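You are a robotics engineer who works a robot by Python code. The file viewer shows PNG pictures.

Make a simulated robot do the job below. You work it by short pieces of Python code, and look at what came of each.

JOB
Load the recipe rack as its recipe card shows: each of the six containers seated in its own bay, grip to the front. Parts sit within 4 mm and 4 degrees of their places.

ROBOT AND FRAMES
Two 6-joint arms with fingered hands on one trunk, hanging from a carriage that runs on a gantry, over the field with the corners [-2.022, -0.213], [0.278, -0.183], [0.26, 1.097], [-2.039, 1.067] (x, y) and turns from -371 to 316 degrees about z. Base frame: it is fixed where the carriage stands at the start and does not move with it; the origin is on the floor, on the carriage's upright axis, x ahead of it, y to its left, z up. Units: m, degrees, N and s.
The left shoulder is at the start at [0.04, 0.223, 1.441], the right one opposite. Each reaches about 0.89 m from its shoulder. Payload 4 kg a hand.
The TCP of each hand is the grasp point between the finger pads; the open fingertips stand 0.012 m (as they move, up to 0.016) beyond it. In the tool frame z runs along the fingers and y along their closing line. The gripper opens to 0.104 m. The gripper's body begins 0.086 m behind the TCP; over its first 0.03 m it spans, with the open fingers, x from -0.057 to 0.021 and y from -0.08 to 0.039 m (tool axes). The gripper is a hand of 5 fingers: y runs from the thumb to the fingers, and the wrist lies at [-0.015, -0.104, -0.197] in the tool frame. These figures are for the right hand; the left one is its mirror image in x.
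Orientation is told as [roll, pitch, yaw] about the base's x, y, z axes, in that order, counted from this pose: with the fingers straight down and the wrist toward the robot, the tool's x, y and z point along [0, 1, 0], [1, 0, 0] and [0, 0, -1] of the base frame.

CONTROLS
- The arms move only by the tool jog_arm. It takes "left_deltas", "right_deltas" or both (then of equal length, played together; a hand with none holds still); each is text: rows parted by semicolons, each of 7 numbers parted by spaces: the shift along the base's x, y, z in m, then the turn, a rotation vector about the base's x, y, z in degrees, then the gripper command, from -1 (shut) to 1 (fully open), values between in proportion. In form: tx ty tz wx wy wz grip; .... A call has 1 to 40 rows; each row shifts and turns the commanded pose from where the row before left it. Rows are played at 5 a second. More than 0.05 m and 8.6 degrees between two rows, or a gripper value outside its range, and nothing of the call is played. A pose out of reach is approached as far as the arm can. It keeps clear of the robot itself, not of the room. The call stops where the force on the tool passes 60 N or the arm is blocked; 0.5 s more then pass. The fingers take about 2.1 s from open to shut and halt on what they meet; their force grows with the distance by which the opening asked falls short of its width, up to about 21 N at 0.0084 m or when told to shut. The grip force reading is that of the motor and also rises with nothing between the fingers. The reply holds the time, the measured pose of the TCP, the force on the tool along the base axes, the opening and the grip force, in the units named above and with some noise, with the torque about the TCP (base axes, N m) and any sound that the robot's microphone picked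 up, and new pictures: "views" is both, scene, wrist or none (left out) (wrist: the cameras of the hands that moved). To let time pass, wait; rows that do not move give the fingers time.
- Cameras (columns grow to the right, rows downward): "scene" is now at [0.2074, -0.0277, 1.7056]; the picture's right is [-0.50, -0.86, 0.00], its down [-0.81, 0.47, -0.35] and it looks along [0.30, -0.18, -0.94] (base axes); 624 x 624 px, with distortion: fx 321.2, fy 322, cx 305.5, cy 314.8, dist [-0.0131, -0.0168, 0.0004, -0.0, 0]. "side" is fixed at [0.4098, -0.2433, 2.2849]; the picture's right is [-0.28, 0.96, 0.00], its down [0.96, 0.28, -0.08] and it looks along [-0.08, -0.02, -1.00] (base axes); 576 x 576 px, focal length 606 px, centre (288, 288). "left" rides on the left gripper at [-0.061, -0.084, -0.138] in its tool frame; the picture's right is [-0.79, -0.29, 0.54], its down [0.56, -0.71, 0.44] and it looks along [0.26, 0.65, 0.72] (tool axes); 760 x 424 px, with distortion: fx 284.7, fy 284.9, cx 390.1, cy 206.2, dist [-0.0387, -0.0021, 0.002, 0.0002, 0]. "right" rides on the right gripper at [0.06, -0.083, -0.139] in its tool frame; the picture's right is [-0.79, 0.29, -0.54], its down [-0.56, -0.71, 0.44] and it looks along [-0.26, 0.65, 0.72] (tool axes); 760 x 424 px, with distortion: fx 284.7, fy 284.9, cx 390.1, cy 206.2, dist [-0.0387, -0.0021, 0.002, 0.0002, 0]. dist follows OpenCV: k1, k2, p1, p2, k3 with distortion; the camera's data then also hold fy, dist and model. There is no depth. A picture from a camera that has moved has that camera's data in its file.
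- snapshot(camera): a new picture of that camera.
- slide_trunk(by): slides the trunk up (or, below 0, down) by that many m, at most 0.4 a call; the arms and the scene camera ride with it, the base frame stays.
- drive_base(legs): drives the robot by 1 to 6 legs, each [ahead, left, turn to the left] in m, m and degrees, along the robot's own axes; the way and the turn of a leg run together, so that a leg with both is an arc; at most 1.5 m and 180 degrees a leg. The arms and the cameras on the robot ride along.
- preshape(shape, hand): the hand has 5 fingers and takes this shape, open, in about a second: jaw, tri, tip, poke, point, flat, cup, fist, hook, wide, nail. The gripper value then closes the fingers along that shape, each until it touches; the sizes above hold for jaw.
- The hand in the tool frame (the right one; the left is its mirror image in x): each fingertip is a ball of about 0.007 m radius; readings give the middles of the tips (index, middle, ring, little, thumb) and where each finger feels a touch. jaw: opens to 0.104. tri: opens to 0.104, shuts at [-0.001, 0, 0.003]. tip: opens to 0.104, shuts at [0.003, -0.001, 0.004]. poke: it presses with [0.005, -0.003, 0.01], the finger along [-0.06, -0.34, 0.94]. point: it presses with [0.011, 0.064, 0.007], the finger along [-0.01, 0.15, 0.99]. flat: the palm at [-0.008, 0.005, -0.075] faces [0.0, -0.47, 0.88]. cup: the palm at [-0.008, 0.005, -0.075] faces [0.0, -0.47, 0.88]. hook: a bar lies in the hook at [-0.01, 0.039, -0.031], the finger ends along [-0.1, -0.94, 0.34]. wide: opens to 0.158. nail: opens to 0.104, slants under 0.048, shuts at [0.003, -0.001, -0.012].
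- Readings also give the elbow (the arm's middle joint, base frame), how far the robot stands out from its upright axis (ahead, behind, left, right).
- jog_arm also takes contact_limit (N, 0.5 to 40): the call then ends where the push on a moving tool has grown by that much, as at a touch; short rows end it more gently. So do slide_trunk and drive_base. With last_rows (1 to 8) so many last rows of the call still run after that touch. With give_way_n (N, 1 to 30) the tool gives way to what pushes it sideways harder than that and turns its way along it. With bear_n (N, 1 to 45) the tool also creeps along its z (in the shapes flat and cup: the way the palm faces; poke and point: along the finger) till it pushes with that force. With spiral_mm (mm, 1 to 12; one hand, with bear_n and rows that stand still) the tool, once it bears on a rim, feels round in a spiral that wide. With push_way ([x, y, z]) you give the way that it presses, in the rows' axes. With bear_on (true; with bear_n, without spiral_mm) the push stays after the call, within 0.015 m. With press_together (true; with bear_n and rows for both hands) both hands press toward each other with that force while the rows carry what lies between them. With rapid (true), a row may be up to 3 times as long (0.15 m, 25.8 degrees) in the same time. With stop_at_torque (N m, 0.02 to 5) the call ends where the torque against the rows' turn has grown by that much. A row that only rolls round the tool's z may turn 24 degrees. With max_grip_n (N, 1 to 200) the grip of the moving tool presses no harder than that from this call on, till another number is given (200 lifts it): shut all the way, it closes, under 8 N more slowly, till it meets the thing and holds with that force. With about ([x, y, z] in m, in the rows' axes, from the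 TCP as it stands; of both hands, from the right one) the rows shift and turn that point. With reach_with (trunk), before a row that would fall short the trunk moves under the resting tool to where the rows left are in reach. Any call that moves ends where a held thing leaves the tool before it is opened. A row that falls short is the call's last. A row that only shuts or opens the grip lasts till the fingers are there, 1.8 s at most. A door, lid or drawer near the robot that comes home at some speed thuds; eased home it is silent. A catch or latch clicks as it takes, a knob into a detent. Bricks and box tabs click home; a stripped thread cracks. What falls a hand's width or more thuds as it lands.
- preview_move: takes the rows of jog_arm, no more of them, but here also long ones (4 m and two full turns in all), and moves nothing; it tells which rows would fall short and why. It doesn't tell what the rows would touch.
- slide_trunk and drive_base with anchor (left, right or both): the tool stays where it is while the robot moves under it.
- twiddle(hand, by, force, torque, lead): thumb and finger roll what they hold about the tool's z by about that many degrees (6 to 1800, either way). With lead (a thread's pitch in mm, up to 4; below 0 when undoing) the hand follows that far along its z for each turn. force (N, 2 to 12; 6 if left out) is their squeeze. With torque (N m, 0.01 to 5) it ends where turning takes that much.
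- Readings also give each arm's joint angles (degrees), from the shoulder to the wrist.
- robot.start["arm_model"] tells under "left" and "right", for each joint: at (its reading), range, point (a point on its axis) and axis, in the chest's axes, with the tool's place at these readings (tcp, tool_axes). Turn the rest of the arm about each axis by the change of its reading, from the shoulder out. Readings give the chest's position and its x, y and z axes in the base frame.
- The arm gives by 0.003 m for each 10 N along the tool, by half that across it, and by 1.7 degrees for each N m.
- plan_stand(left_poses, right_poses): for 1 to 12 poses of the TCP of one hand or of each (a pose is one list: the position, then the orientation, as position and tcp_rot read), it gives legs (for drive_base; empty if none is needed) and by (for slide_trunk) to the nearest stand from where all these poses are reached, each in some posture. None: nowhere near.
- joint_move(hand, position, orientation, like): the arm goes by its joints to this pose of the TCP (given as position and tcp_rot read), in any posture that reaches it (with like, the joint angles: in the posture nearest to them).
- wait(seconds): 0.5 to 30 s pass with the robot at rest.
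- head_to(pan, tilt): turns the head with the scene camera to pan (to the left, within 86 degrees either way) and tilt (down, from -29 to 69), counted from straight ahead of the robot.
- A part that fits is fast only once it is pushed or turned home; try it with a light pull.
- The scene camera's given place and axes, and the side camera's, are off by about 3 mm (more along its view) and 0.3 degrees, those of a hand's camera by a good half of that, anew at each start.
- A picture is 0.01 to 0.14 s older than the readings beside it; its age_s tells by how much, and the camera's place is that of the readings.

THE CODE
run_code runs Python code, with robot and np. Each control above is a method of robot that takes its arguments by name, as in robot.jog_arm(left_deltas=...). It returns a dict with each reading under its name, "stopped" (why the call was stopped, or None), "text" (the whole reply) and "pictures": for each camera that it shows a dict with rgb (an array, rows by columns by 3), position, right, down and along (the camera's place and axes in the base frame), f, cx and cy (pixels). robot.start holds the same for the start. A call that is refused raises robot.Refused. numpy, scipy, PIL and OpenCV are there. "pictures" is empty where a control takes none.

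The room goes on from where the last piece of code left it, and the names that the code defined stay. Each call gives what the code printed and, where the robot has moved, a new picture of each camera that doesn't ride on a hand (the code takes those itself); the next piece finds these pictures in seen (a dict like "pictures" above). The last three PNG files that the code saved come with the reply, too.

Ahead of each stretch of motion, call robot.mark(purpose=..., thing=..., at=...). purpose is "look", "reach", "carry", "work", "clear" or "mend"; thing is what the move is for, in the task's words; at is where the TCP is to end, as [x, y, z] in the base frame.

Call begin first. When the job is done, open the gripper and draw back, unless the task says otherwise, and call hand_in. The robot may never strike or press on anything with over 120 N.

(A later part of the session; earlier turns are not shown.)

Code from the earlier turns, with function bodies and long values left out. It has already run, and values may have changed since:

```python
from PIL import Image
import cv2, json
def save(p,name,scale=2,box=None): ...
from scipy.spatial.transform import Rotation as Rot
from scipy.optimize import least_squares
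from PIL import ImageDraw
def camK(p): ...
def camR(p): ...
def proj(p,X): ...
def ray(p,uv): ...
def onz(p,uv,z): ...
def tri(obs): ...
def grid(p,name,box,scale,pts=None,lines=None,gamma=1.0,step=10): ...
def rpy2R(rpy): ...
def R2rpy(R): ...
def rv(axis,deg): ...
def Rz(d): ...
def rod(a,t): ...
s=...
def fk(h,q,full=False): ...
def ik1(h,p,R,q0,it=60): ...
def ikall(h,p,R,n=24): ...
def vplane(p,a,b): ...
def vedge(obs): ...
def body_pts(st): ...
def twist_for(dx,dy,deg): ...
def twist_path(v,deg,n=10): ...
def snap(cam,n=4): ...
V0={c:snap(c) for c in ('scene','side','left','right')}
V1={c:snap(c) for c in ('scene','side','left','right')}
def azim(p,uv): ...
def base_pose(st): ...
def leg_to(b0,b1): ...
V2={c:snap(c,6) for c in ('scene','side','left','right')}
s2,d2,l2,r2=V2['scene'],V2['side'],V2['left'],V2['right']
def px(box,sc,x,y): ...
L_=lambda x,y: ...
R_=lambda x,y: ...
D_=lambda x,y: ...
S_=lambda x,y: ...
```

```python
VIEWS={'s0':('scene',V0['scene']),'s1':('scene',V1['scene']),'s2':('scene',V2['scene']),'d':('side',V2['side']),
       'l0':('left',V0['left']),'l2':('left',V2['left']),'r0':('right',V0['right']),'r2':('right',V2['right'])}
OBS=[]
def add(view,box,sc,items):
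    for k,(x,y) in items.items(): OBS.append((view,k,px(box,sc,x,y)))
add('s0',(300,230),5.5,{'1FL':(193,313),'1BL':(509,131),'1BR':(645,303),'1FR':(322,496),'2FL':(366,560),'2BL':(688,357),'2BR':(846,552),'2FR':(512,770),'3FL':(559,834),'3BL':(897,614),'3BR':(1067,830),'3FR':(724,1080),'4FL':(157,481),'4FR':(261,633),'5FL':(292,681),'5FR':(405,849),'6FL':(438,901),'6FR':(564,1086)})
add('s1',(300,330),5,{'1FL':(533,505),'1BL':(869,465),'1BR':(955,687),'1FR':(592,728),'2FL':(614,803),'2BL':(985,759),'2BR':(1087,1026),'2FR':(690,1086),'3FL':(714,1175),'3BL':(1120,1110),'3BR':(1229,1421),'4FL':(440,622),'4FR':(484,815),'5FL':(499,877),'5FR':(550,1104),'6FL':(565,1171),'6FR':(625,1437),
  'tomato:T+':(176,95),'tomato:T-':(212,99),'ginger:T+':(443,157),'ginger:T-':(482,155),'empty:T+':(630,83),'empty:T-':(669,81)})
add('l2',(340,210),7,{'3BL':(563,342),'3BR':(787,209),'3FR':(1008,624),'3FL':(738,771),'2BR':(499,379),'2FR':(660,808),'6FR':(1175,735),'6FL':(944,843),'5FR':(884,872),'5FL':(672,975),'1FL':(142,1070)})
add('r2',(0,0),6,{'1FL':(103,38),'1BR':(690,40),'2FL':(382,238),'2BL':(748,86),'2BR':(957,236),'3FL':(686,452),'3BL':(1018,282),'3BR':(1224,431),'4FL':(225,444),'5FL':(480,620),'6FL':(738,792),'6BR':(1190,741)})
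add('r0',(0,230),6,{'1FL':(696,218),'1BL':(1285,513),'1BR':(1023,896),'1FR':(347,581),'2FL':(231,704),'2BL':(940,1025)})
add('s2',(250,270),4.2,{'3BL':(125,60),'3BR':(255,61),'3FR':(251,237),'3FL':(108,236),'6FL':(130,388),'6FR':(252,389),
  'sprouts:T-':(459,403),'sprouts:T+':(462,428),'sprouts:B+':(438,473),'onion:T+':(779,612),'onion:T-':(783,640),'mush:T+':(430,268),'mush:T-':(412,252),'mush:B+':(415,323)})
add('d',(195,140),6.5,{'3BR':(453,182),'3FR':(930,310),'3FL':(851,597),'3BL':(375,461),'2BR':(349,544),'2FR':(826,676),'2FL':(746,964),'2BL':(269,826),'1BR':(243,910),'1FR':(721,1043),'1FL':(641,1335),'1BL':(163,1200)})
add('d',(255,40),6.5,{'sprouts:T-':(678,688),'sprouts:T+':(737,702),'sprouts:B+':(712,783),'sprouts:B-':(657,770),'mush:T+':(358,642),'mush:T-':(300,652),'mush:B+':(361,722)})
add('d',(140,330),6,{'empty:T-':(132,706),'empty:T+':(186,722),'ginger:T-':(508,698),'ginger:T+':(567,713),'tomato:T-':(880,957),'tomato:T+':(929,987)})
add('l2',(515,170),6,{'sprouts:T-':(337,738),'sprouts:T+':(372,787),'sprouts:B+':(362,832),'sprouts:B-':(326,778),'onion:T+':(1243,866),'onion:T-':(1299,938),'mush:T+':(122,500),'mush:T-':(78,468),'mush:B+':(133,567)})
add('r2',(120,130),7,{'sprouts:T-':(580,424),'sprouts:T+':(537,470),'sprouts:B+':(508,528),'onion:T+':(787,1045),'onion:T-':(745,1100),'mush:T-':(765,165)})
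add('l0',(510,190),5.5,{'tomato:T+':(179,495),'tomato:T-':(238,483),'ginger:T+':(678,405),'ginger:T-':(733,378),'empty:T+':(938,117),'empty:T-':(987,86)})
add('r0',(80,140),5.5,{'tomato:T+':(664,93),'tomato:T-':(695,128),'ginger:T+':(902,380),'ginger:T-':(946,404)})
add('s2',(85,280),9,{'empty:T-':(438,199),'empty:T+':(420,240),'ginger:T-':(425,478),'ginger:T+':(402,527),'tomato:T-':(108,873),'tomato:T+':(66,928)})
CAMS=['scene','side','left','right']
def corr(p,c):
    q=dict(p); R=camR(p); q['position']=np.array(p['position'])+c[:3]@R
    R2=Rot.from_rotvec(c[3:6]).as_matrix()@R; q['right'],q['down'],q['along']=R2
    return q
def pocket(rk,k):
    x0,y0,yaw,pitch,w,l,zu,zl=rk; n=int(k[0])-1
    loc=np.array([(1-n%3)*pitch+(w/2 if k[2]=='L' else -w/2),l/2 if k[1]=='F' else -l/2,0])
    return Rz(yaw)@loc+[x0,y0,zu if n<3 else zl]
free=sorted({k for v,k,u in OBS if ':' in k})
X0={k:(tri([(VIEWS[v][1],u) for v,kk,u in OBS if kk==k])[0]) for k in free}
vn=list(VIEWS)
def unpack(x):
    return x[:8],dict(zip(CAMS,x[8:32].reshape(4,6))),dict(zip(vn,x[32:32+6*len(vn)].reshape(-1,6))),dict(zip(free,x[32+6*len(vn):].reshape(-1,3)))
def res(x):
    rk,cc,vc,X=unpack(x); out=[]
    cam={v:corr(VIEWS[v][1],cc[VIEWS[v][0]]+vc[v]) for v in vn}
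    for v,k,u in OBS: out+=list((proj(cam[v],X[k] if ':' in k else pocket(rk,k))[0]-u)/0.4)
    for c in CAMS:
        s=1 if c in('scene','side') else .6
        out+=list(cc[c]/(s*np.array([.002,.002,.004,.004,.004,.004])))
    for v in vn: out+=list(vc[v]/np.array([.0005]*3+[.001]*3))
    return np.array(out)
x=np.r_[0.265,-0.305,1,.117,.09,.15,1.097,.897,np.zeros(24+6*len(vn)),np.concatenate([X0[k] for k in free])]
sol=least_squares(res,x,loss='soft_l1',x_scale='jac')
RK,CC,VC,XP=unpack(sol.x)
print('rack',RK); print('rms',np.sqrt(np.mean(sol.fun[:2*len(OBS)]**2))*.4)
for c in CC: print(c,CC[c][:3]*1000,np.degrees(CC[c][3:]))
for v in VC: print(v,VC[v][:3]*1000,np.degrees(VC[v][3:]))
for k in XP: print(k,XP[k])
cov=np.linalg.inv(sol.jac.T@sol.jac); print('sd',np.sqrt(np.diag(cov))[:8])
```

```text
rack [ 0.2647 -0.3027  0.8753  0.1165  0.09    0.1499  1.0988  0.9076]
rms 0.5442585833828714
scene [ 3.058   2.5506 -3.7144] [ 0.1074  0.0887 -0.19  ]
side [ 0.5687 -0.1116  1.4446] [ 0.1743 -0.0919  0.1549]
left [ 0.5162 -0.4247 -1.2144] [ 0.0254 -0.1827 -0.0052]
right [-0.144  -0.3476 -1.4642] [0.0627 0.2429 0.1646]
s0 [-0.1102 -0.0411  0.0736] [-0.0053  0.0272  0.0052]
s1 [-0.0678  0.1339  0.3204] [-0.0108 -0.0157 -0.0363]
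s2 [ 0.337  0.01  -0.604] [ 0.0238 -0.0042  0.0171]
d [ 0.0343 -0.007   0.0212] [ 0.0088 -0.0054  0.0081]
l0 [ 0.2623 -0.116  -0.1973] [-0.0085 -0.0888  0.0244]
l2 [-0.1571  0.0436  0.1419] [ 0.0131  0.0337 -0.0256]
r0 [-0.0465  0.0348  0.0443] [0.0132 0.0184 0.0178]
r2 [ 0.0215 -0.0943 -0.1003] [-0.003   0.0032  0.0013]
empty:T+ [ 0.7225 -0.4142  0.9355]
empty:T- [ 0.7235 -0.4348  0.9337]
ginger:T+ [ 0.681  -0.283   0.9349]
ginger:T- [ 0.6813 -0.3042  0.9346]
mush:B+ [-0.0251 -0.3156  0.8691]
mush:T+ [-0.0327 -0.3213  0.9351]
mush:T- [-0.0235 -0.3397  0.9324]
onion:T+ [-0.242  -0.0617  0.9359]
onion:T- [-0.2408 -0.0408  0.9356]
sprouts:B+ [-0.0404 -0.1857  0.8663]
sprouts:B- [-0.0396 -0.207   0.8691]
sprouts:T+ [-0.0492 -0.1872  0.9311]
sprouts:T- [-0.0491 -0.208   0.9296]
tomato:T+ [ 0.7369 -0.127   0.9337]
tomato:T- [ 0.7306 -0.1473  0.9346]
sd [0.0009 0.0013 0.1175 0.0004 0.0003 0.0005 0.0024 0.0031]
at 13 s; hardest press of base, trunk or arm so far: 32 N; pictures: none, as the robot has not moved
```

```python
from scipy.ndimage import map_coordinates, gaussian_filter
def cam_of(name,p): return corr(p,CC[name])
CV={v:corr(VIEWS[v][1],CC[VIEWS[v][0]]+VC[v]) for v in VIEWS}
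ZT=0.86
M=dict(a=.0825,b=.052,rc=.018,t=.007,H=.074,hr=.007,ue=.129,hw=.0105,Hh=.074)
def rrect(a,b,r,n_side=(14,8),n_c=4):
    P=[];N=[]
    for cx,cy,a0 in [(a-r,b-r,0),(-(a-r),b-r,90),(-(a-r),-(b-r),180),(a-r,-(b-r),270)]:
        for t in np.radians(a0+(np.arange(n_c)+.5)/n_c*90):
            n=np.array([np.cos(t),np.sin(t)]); P.append(np.array([cx,cy])+r*n); N.append(n)
        t=np.radians(a0+90); n=np.array([np.cos(t),np.sin(t)]); d=np.array([-n[1],n[0]])
        L=2*(a-r) if a0 in(0,180) else 2*(b-r); m=n_side[0] if a0 in(0,180) else n_side[1]
        for s in (np.arange(m)+.5)/m: P.append(np.array([cx,cy])+r*n+d*L*s); N.append(n)
    return np.array(P),np.array(N)
def Tc(x,y,yaw,z=None):
    return Rz(yaw),np.array([x,y,ZT if z is None else z])
def wire(T,M=M):
    R,t=T; P,N=rrect(M['a'],M['b'],M['rc']); P=np.r_[P,P[:1]]; N=np.r_[N,N[:1]]
    H=M['H']; a=M['a']; ue=M['ue']; hw=M['hw']; Hh=M['Hh']
    L=[np.c_[P,np.full(len(P),H)],np.c_[P-N*M['t'],np.full(len(P),H)],
       np.array([[a,hw,Hh],[ue,hw,Hh],[ue,-hw,Hh],[a,-hw,Hh]]),
       np.array([[ue,hw,Hh],[ue+.009,hw,.01],[ue+.009,-hw,.01],[ue,-hw,Hh]])]
    return [l@R.T+t for l in L]
def edges_model(p,T,M):
    # silhouette points of the rim (outer and inner) and of the grip's top, with the outward normal of the bright part
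    R,t=T; P,N=rrect(M['a'],M['b'],M['rc']); keep=~((P[:,0]>M['a']-.002)&(np.abs(P[:,1])<.02)); P=P[keep];N=N[keep]
    H=M['H']; W=lambda Q,z:np.c_[Q,np.full(len(Q),z)]@R.T+t
    c=[proj(p,W(Q,z)) for Q in (P,P-N*M['t']) for z in (H,H-M['hr'])]
    tg=proj(p,W(P+np.c_[-N[:,1],N[:,0]]*.001,H))-c[0]; tg/=np.linalg.norm(tg,axis=1)[:,None]
    n=np.c_[-tg[:,1],tg[:,0]]; n*=np.sign(((c[0]-c[2])*n).sum(1))[:,None]
    c=np.array(c); s=(c*n).sum(2); i=np.arange(len(P))
    pts=[c[s.argmax(0),i],c[s.argmin(0),i]]; nr=[n,-n]
    us=np.linspace(M['a']+.008,M['ue']-.004,6); hw=M['hw']; Hh=M['Hh']
    for Q,d in [(np.c_[us,np.full(6,hw)],[0,1]),(np.c_[us,np.full(6,-hw)],[0,-1]),(np.c_[np.full(4,M['ue']),np.linspace(-.006,.006,4)],[1,0])]:
        d=np.array(d,float); u0=proj(p,W(Q,Hh)); tg=proj(p,W(Q+np.array([-d[1],d[0]])*.001,Hh))-u0; tg/=np.linalg.norm(tg,axis=1)[:,None]
        n=np.c_[-tg[:,1],tg[:,0]]; n*=np.sign(((proj(p,W(Q+d*.001,Hh))-u0)*n).sum(1))[:,None]
        pts.append(u0); nr.append(n)
    return np.concatenate(pts),np.concatenate(nr)
def edge_valid(p,T,M):
    R,t=T; c=R.T@(p['position']-t); n0=len(edges_model(p,T,M)[0])-16
    return np.r_[np.ones(n0,bool),np.full(6,c[1]<M['hw']),np.full(6,c[1]>-M['hw']),np.full(4,c[0]<M['ue'])]
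def white(p):
    if 'wh' not in p: p['wh']=gaussian_filter(p['rgb'][:,:,2].astype(float),.5)
    return p['wh']
def find_edges(p,pts,nr,rad=2.5,thr=6):
    s=np.arange(-rad,rad+.01,.25); I=white(p)
    g=lambda o:map_coordinates(I,[pts[:,1,None]+nr[:,1,None]*(s+o),pts[:,0,None]+nr[:,0,None]*(s+o)],order=1,mode='nearest')
    G=g(-.5)-g(.5); k=G.argmax(1); i=np.arange(len(pts)); k2=np.clip(k,1,len(s)-2)
    Wt=np.clip(G-.6*G[i,k][:,None],0,None)*(np.abs(s[None]-s[k][:,None])<=1.5); off=(Wt*s).sum(1)/(Wt.sum(1)+1e-9)
    ok=(G[i,k]>thr)&(k==k2)&(pts[:,0]>3)&(pts[:,1]>3)&(pts[:,0]<I.shape[1]-4)&(pts[:,1]<I.shape[0]-4)
    return pts+nr*off[:,None],ok
CP={}
for nme,yaw in [('sprouts',1),('onion',184),('mush',27),('tomato',-17),('ginger',1),('empty',2)]:
    m=(XP[nme+':T+']+XP[nme+':T-'])/2; c=m-Rz(yaw)@[M['ue'],0,0]; CP[nme]=np.array([c[0],c[1],yaw])
USE={'sprouts':['s2','d','l2','r2'],'onion':['s2','d','l2','r2'],'mush':['s2','d','l2','r2'],'tomato':['s0','s1','d','l0','r0'],'ginger':['s1','d','l0','r0'],'empty':['s1','d','l0']}
names=list(CP); keys=list(M)
for it,rad in enumerate([4,3,2,1.5,1.5]):
    data=[]
    for n in names:
        for v in USE[n]:
            pts,nr=edges_model(CV[v],Tc(*CP[n]),M); e,ok=find_edges(CV[v],pts,nr,rad); ok&=edge_valid(CV[v],Tc(*CP[n]),M); data.append((n,v,e,nr,ok))
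    def f(x):
        m=dict(zip(keys,x[18:])); cp=dict(zip(names,x[:18].reshape(6,3)))
        return np.concatenate([((edges_model(CV[v],Tc(*cp[n]),m)[0]-e)*nr).sum(1)[ok] for n,v,e,nr,ok in data])
    s=least_squares(f,np.r_[np.concatenate([CP[n] for n in names]),[M[k] for k in keys]],loss='cauchy',f_scale=.5,x_scale='jac',max_nfev=8)
    CP=dict(zip(names,s.x[:18].reshape(6,3))); M.update(dict(zip(keys,s.x[18:])))
print({k:round(v,4) for k,v in M.items()},np.median(np.abs(s.fun)))
for n in names: print(n,CP[n])
def overlay(p,name,box,sc,Ts,gamma=.75,extra=[]):
    return grid(p,name,box,sc,lines=[proj(p,l) for T in Ts for l in wire(T)]+[proj(p,l) for l in extra],gamma=gamma)
Ts=[Tc(*CP[n]) for n in names]
overlay(CV['l2'],'a.png',(515,170,745,395),5,Ts); overlay(CV['l0'],'b.png',(510,190,760,424),5,Ts); overlay(CV['s2'],'c.png',(335,290,445,450),8,Ts)
```

```text
Traceback (most recent call last):
  File "code14", line 66, in <module>
    s=least_squares(f,np.r_[np.concatenate([CP[n] for n in names]),[M[k] for k in keys]],loss='cauchy',f_scale=.5,x_scale='jac',max_nfev=8)
  File "code14", line 65, in f
    return np.concatenate([((edges_model(CV[v],Tc(*cp[n]),m)[0]-e)*nr).sum(1)[ok] for n,v,e,nr,ok in data])
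                             ~~~~~~~~~~~~~~~~~~~~~~~~~~~~~~~~~~^~
ValueError: operands could not be broadcast together with shapes (120,2) (128,2)
at 13 s; hardest press of base, trunk or arm so far: 32 N; pictures: none, as the robot has not moved
```

```python
_P,_N=rrect(.0825,.052,.018); KEEP=~((_P[:,0]>.08)&(np.abs(_P[:,1])<.015))
def edges_model(p,T,M):
    R,t=T; P,N=rrect(M['a'],M['b'],M['rc']); P=P[KEEP];N=N[KEEP]
    H=M['H']; W=lambda Q,z:np.c_[Q,np.full(len(Q),z)]@R.T+t
    c=[proj(p,W(Q,z)) for Q in (P,P-N*M['t']) for z in (H,H-M['hr'])]
    tg=proj(p,W(P+np.c_[-N[:,1],N[:,0]]*.001,H))-c[0]; tg/=np.linalg.norm(tg,axis=1)[:,None]
    n=np.c_[-tg[:,1],tg[:,0]]; n*=np.sign(((c[0]-c[2])*n).sum(1))[:,None]
    c=np.array(c); s=(c*n).sum(2); i=np.arange(len(P))
    pts=[c[s.argmax(0),i],c[s.argmin(0),i]]; nr=[n,-n]
    us=np.linspace(M['a']+.008,M['ue']-.004,6); hw=M['hw']; Hh=M['Hh']
    for Q,d in [(np.c_[us,np.full(6,hw)],[0,1]),(np.c_[us,np.full(6,-hw)],[0,-1]),(np.c_[np.full(4,M['ue']),np.linspace(-.006,.006,4)],[1,0])]:
        d=np.array(d,float); u0=proj(p,W(Q,Hh)); tg=proj(p,W(Q+np.array([-d[1],d[0]])*.001,Hh))-u0; tg/=np.linalg.norm(tg,axis=1)[:,None]
        n=np.c_[-tg[:,1],tg[:,0]]; n*=np.sign(((proj(p,W(Q+d*.001,Hh))-u0)*n).sum(1))[:,None]
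        pts.append(u0); nr.append(n)
    return np.concatenate(pts),np.concatenate(nr)
for it,rad in enumerate([4,3,2,1.5,1.5]):
    data=[]
    for n in names:
        for v in USE[n]:
            pts,nr=edges_model(CV[v],Tc(*CP[n]),M); e,ok=find_edges(CV[v],pts,nr,rad); ok&=edge_valid(CV[v],Tc(*CP[n]),M); data.append((n,v,e,nr,ok))
    def f(x):
        m=dict(zip(keys,x[18:])); cp=dict(zip(names,x[:18].reshape(6,3)))
        return np.concatenate([((edges_model(CV[v],Tc(*cp[n]),m)[0]-e)*nr).sum(1)[ok] for n,v,e,nr,ok in data])
    s=least_squares(f,np.r_[np.concatenate([CP[n] for n in names]),[M[k] for k in keys]],loss='cauchy',f_scale=.5,x_scale='jac',max_nfev=8)
    CP=dict(zip(names,s.x[:18].reshape(6,3))); M.update(dict(zip(keys,s.x[18:])))
print({k:round(v,4) for k,v in M.items()},np.median(np.abs(s.fun)))
for n in names: print(n,CP[n])
def overlay(p,name,box,sc,Ts,gamma=.75,extra=[]):
    return grid(p,name,box,sc,lines=[proj(p,l) for T in Ts for l in wire(T)]+[proj(p,l) for l in extra],gamma=gamma)
Ts=[Tc(*CP[n]) for n in names]
overlay(CV['l2'],'a.png',(515,170,745,395),5,Ts); overlay(CV['l0'],'b.png',(510,190,760,424),5,Ts); overlay(CV['s2'],'c.png',(335,290,445,450),8,Ts)
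```

```text
{'a': np.float64(0.0814), 'b': np.float64(0.0521), 'rc': np.float64(0.0251), 't': np.float64(0.0069), 'H': np.float64(0.0728), 'hr': np.float64(0.0115), 'ue': np.float64(0.129), 'hw': np.float64(0.0114), 'Hh': np.float64(0.0717)} 0.25296119500108705
sprouts [-0.1772 -0.2018  2.4559]
onion [ -0.1156  -0.046  182.9761]
mush [-0.1409 -0.3927 29.0535]
tomato [  0.6106  -0.1034 -15.3224]
ginger [ 0.5527 -0.2949  0.5475]
empty [ 0.5948 -0.4269  1.284 ]
at 13 s; hardest press of base, trunk or arm so far: 32 N; pictures: a.png, b.png, c.png
```

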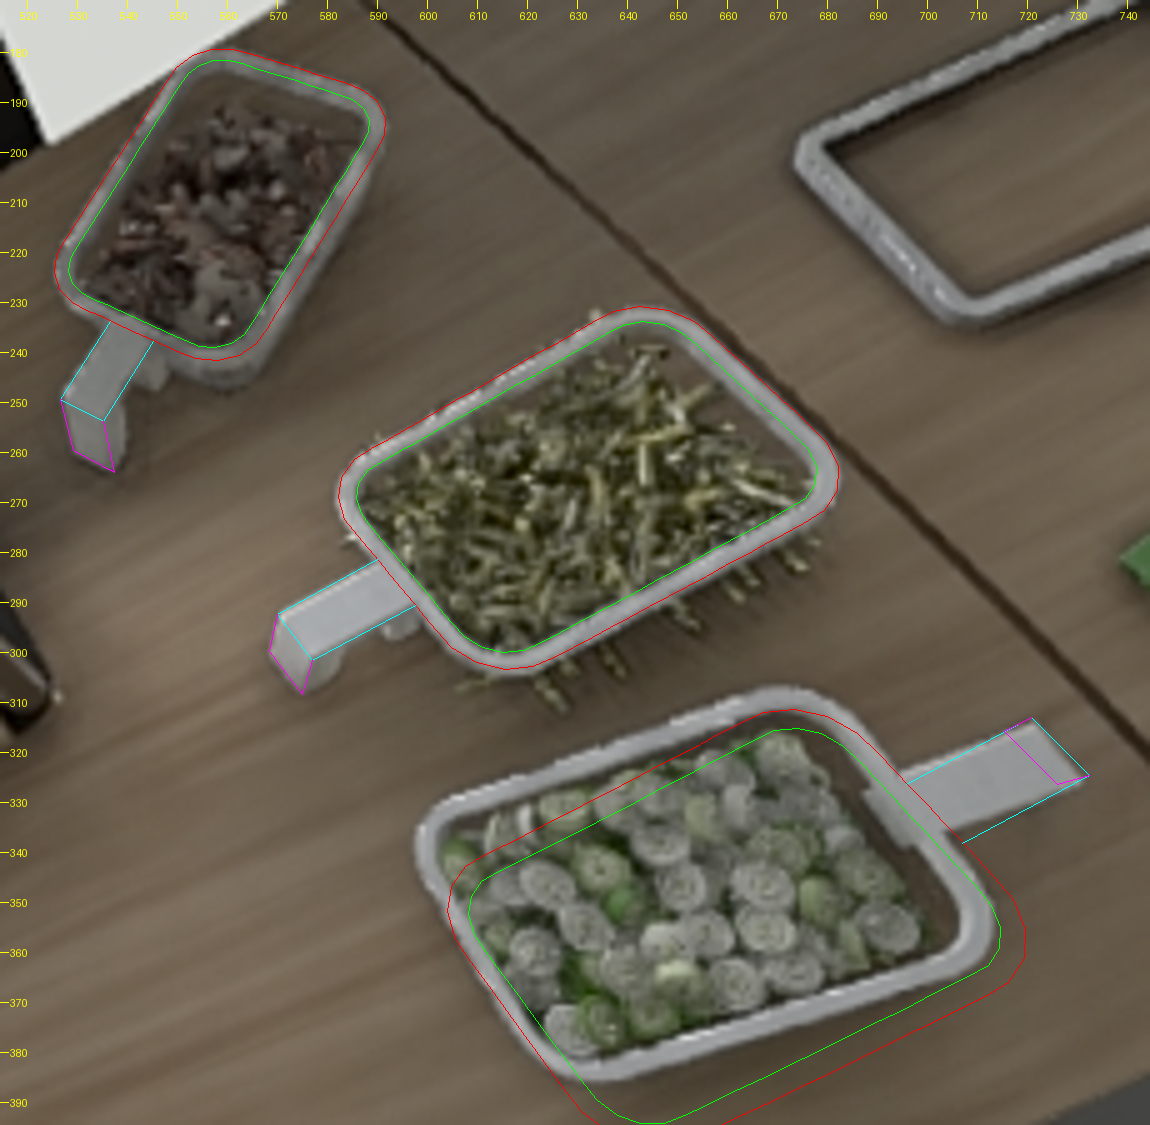

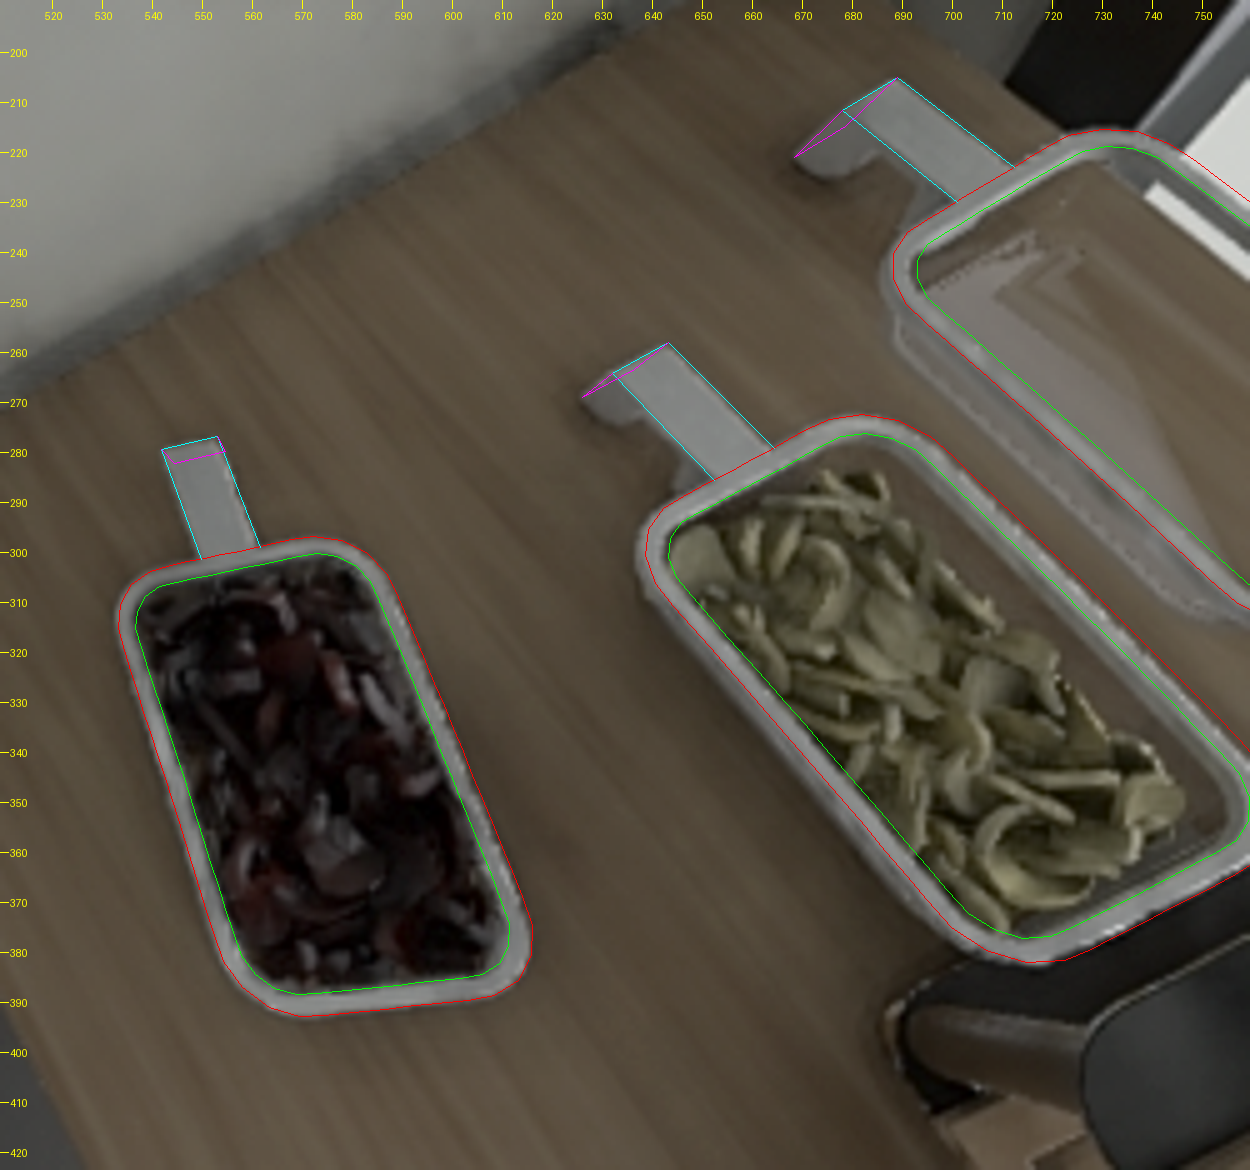

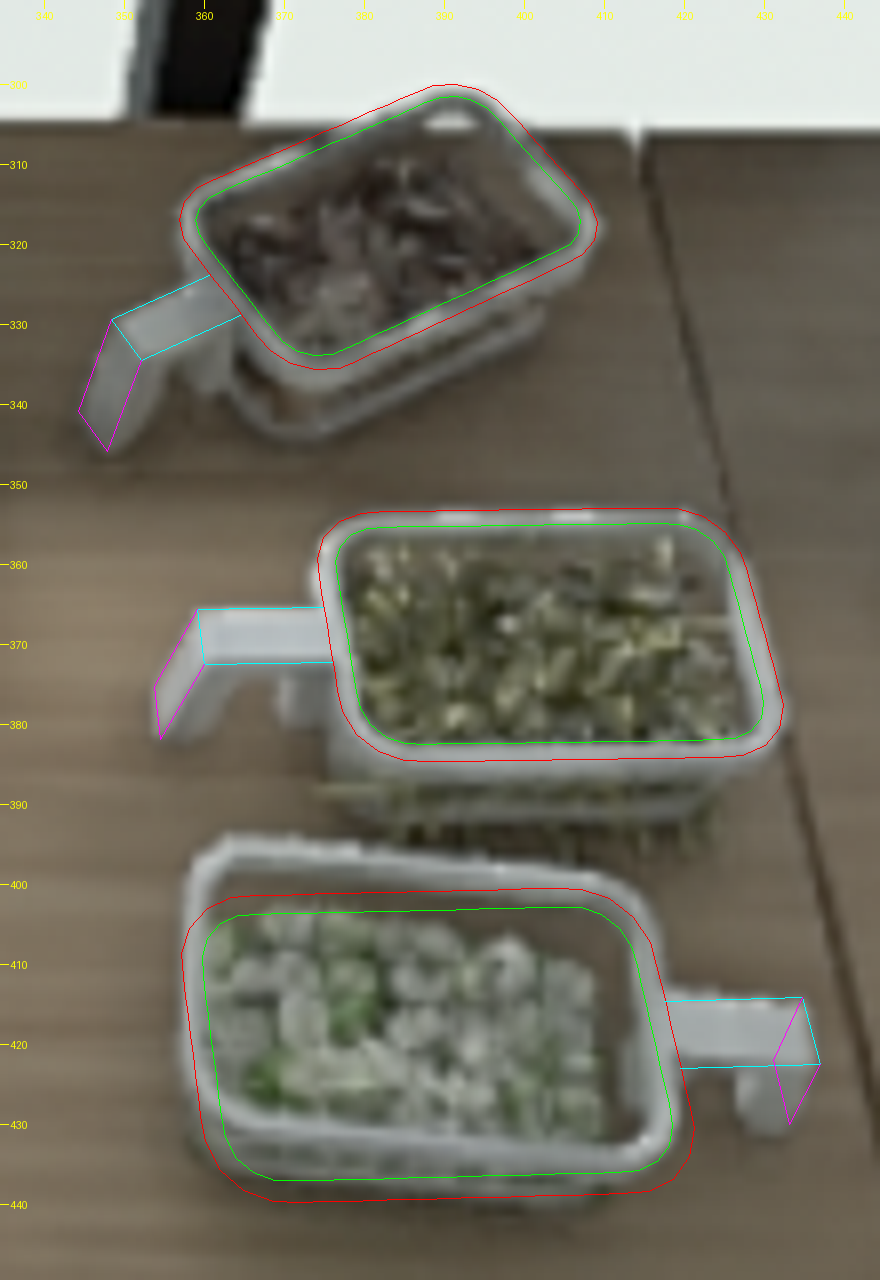

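```python
m=(XP['onion:T+']+XP['onion:T-'])/2; c=m-Rz(176)@[M['ue'],0,0]; CP['onion']=np.array([c[0],c[1],176])
for it,rad in enumerate([3,2,1.5,1.5]):
    data=[]
    for n in names:
        for v in USE[n]:
            pts,nr=edges_model(CV[v],Tc(*CP[n]),M); e,ok=find_edges(CV[v],pts,nr,rad); ok&=edge_valid(CV[v],Tc(*CP[n]),M); data.append((n,v,e,nr,ok))
    s=least_squares(f,np.r_[np.concatenate([CP[n] for n in names]),[M[k] for k in keys]],loss='cauchy',f_scale=.5,x_scale='jac',max_nfev=8)
    CP=dict(zip(names,s.x[:18].reshape(6,3))); M.update(dict(zip(keys,s.x[18:])))
print({k:round(float(v),4) for k,v in M.items()},np.median(np.abs(s.fun)))
for n in names: print(n,CP[n])
def rectify(p,T,side,sc=5,u=(.06,.15),z=(-.005,.085),gamma=.7,v=None):
    R,t=T; U,Z=np.meshgrid(np.arange(u[0],u[1],.001/sc),np.arange(z[1],z[0],-.001/sc))
    X=np.c_[U.ravel(),np.full(U.size,side*.011 if v is None else v),Z.ravel()]@R.T+t; q=proj(p,X).astype(np.float32)
    im=cv2.remap(p['rgb'],q[:,0].reshape(U.shape),q[:,1].reshape(U.shape),cv2.INTER_CUBIC)
    im=Image.fromarray((255*(im/255.)**gamma).astype(np.uint8)); d=ImageDraw.Draw(im)
    for a in np.arange(np.ceil(u[0]*100)/100,u[1],.01):
        x=(a-u[0])*1000*sc; d.text((x-6,0),str(int(round(a*1000))),fill=(255,255,0))
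        for b in np.arange(np.ceil(z[0]*100)/100,z[1],.01):
            y=(z[1]-b)*1000*sc; d.ellipse([x-1,y-1,x+1,y+1],fill=(255,0,0))
    for b in np.arange(np.ceil(z[0]*100)/100,z[1],.01): d.text((0,(z[1]-b)*1000*sc-5),str(int(round(b*1000))),fill=(255,255,0))
    return im
def mosaic(ims,name,nc=3):
    w=max(i.width for i in ims); h=max(i.height for i in ims); o=Image.new('RGB',(w*nc,h*((len(ims)+nc-1)//nc)))
    for k,i in enumerate(ims): o.paste(i,(k%nc*w,k//nc*h))
    o.save(name)
mosaic([rectify(CV['r2'],Tc(*CP['mush']),1),rectify(CV['s2'],Tc(*CP['sprouts']),1),rectify(CV['l0'],Tc(*CP['empty']),1),rectify(CV['r0'],Tc(*CP['tomato']),-1),rectify(CV['s2'],Tc(*CP['empty']),1),rectify(CV['s2'],Tc(*CP['ginger']),1)],'a.png')
Ts=[Tc(*CP[n]) for n in names]
overlay(CV['r2'],'b.png',(120,130,320,305),6,Ts)
```

```text
{'a': 0.0813, 'b': 0.052, 'rc': 0.0248, 't': 0.0067, 'H': 0.0727, 'hr': 0.0118, 'ue': 0.129, 'hw': 0.0114, 'Hh': 0.0715} 0.24134788995977083
sprouts [-0.1773 -0.2019  2.447 ]
onion [ -0.1148  -0.0616 175.1619]
mush [-0.141  -0.3928 29.0557]
tomato [  0.6106  -0.1033 -15.3449]
ginger [ 0.5528 -0.2948  0.4671]
empty [ 0.5948 -0.427   1.2732]
at 13 s; hardest press of base, trunk or arm so far: 32 N; pictures: a.png, b.png
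```

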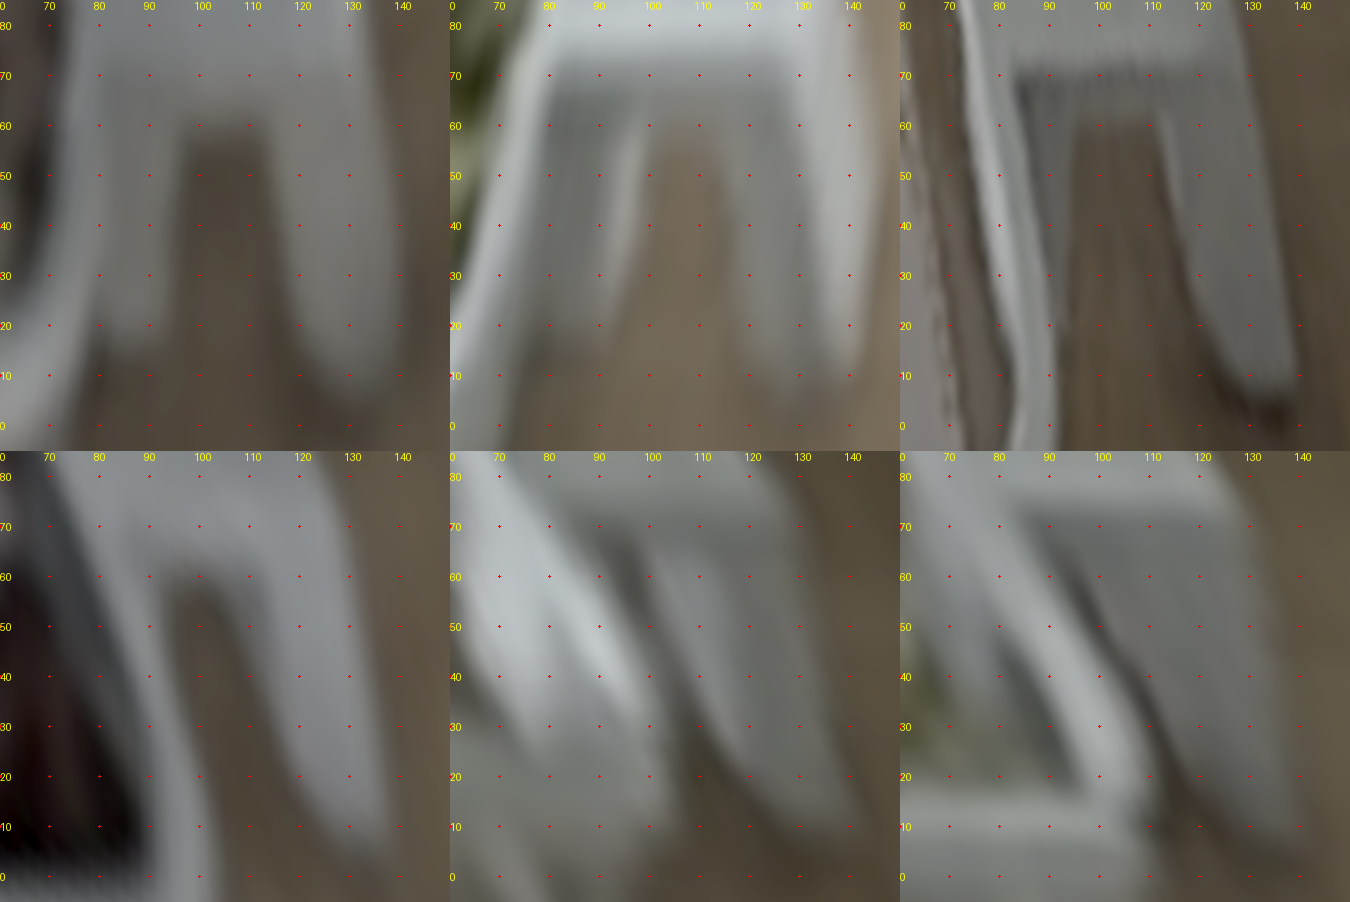

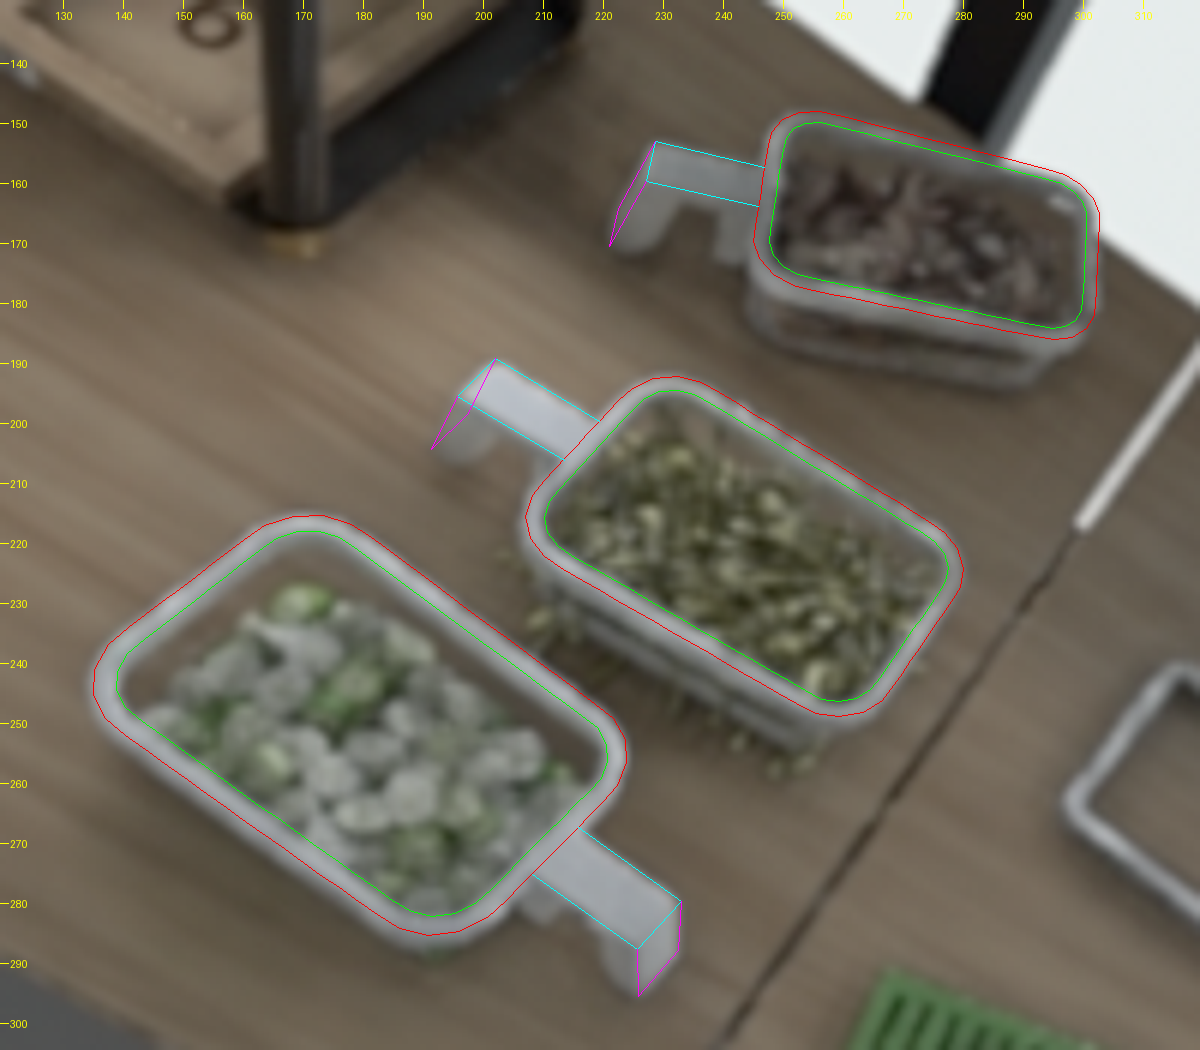

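```python
def rk2w(P,rk=None):
    rk=RK if rk is None else rk
    return np.atleast_2d(P)@Rz(rk[2]).T+[rk[0],rk[1],0]
def w2rk(P): return (np.atleast_2d(P)-[RK[0],RK[1],0])@Rz(RK[2])
def T3(obs): 
    X,e=tri([(CV[v],px(b,sc,x,y)) for v,b,sc,x,y in obs]); return w2rk(X)[0],e
print('upper wood FR top',T3([('r2',(0,0),6,920,660),('s0',(300,230),5.5,718,1150),('d',(195,140),6.5,984,266)]))
print('upper wood BR top',T3([('r2',(0,0),6,1283,440),('s0',(300,230),5.5,1130,850),('d',(195,140),6.5,428,110),('l2',(340,210),7,808,145)]))
print('upper wood FL top',T3([('r0',(0,230),6,730,127),('s0',(300,230),5.5,128,288),('d',(195,140),6.5,664,1408),('s1',(300,330),5,482,460)]))
print('lower wood FL top',T3([('r2',(0,0),6,152,428),('s0',(300,230),5.5,110,460),('s1',(300,330),5,405,588)]))
print('lower wood FR top',T3([('r2',(0,0),6,945,965),('s0',(300,230),5.5,556,1140),('l2',(340,210),7,1240,745)]))
print('card BR',T3([('r2',(0,0),6,1358,290),('s0',(490,370),8,440,157),('l2',(0,0),2,893,422)]))
print('card TL',T3([('s0',(300,40),4,617,100),('d',(140,330),6,198,92),('s2',(0,0),1,138.5,159)]))
print('foot',T3([('r2',(0,0),6,1015,1025),('l2',(340,210),7,1290,690)]))
def boxlines(lo,hi):
    x0,y0,z0=lo;x1,y1,z1=hi
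    L=[[[x0,y0,z],[x1,y0,z],[x1,y1,z],[x0,y1,z],[x0,y0,z]] for z in(z0,z1)]+[[[x,y,z0],[x,y,z1]] for x in(x0,x1) for y in(y0,y1)]
    out=[]
    for l in L:
        l=np.array(l,float); out.append(np.concatenate([np.linspace(l[i],l[i+1],8) for i in range(len(l)-1)]))
    return out
BOX={'low':([-.212,-.1,.882],[.212,.09,.888]),'loww':([-.18,-.089,.888],[.18,.089,.9076]),'up':([-.212,-.1,1.073],[.212,.09,1.079]),'upw':([-.18,-.089,1.079],[.18,.089,1.0988]),'card':([-.2,-.083,1.18],[.2,-.078,1.455])}
ex=[rk2w(l) for b in BOX.values() for l in boxlines(*b)]+[rk2w([[x,y,.86],[x,y,1.073 if y>0 else 1.46]]) for x in(-.197,.197) for y in(.075,-.093)]
overlay(CV['r2'],'a.png',(0,0,240,180),6,[],extra=ex); overlay(CV['s2'],'b.png',(250,150,350,380),6,[],extra=ex)
```

```text
upper wood FR top (array([-0.1795,  0.0897,  1.0976]), array([ 0.1,  0.4,  1. , -0.5,  0.9,  0.8]))
upper wood BR top (array([-0.1782, -0.0882,  1.102 ]), array([ 0.1, -0.1,  0.4,  0. ,  0.2,  0.9,  0.4, -0.2]))
upper wood FL top (array([0.1833, 0.0872, 1.0888]), array([-0.5,  0.2,  0.2,  0.3, -0.6,  1.1,  0.3,  0.1]))
lower wood FL top (array([0.1792, 0.0896, 0.9121]), array([-0.4,  0.2,  0.3,  0.2,  0.3, -0.2]))
lower wood FR top (array([-0.1787,  0.0895,  0.907 ]), array([-0. ,  0.4,  0.7,  0. , -0.4,  0.6]))
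card BR (array([-0.1985, -0.083 ,  1.1944]), array([-1.3, -0.2,  0.3, -1. ,  1.8, -0.7]))
card TL (array([ 0.2007, -0.0871,  1.4616]), array([-0.3, -0.8, -0. , -0.2,  0.8,  0.9]))
foot (array([-0.1995,  0.0737,  0.8674]), array([ 1. , -0.4, -0.2,  1.2]))
at 13 s; hardest press of base, trunk or arm so far: 32 N; pictures: a.png, b.png
```

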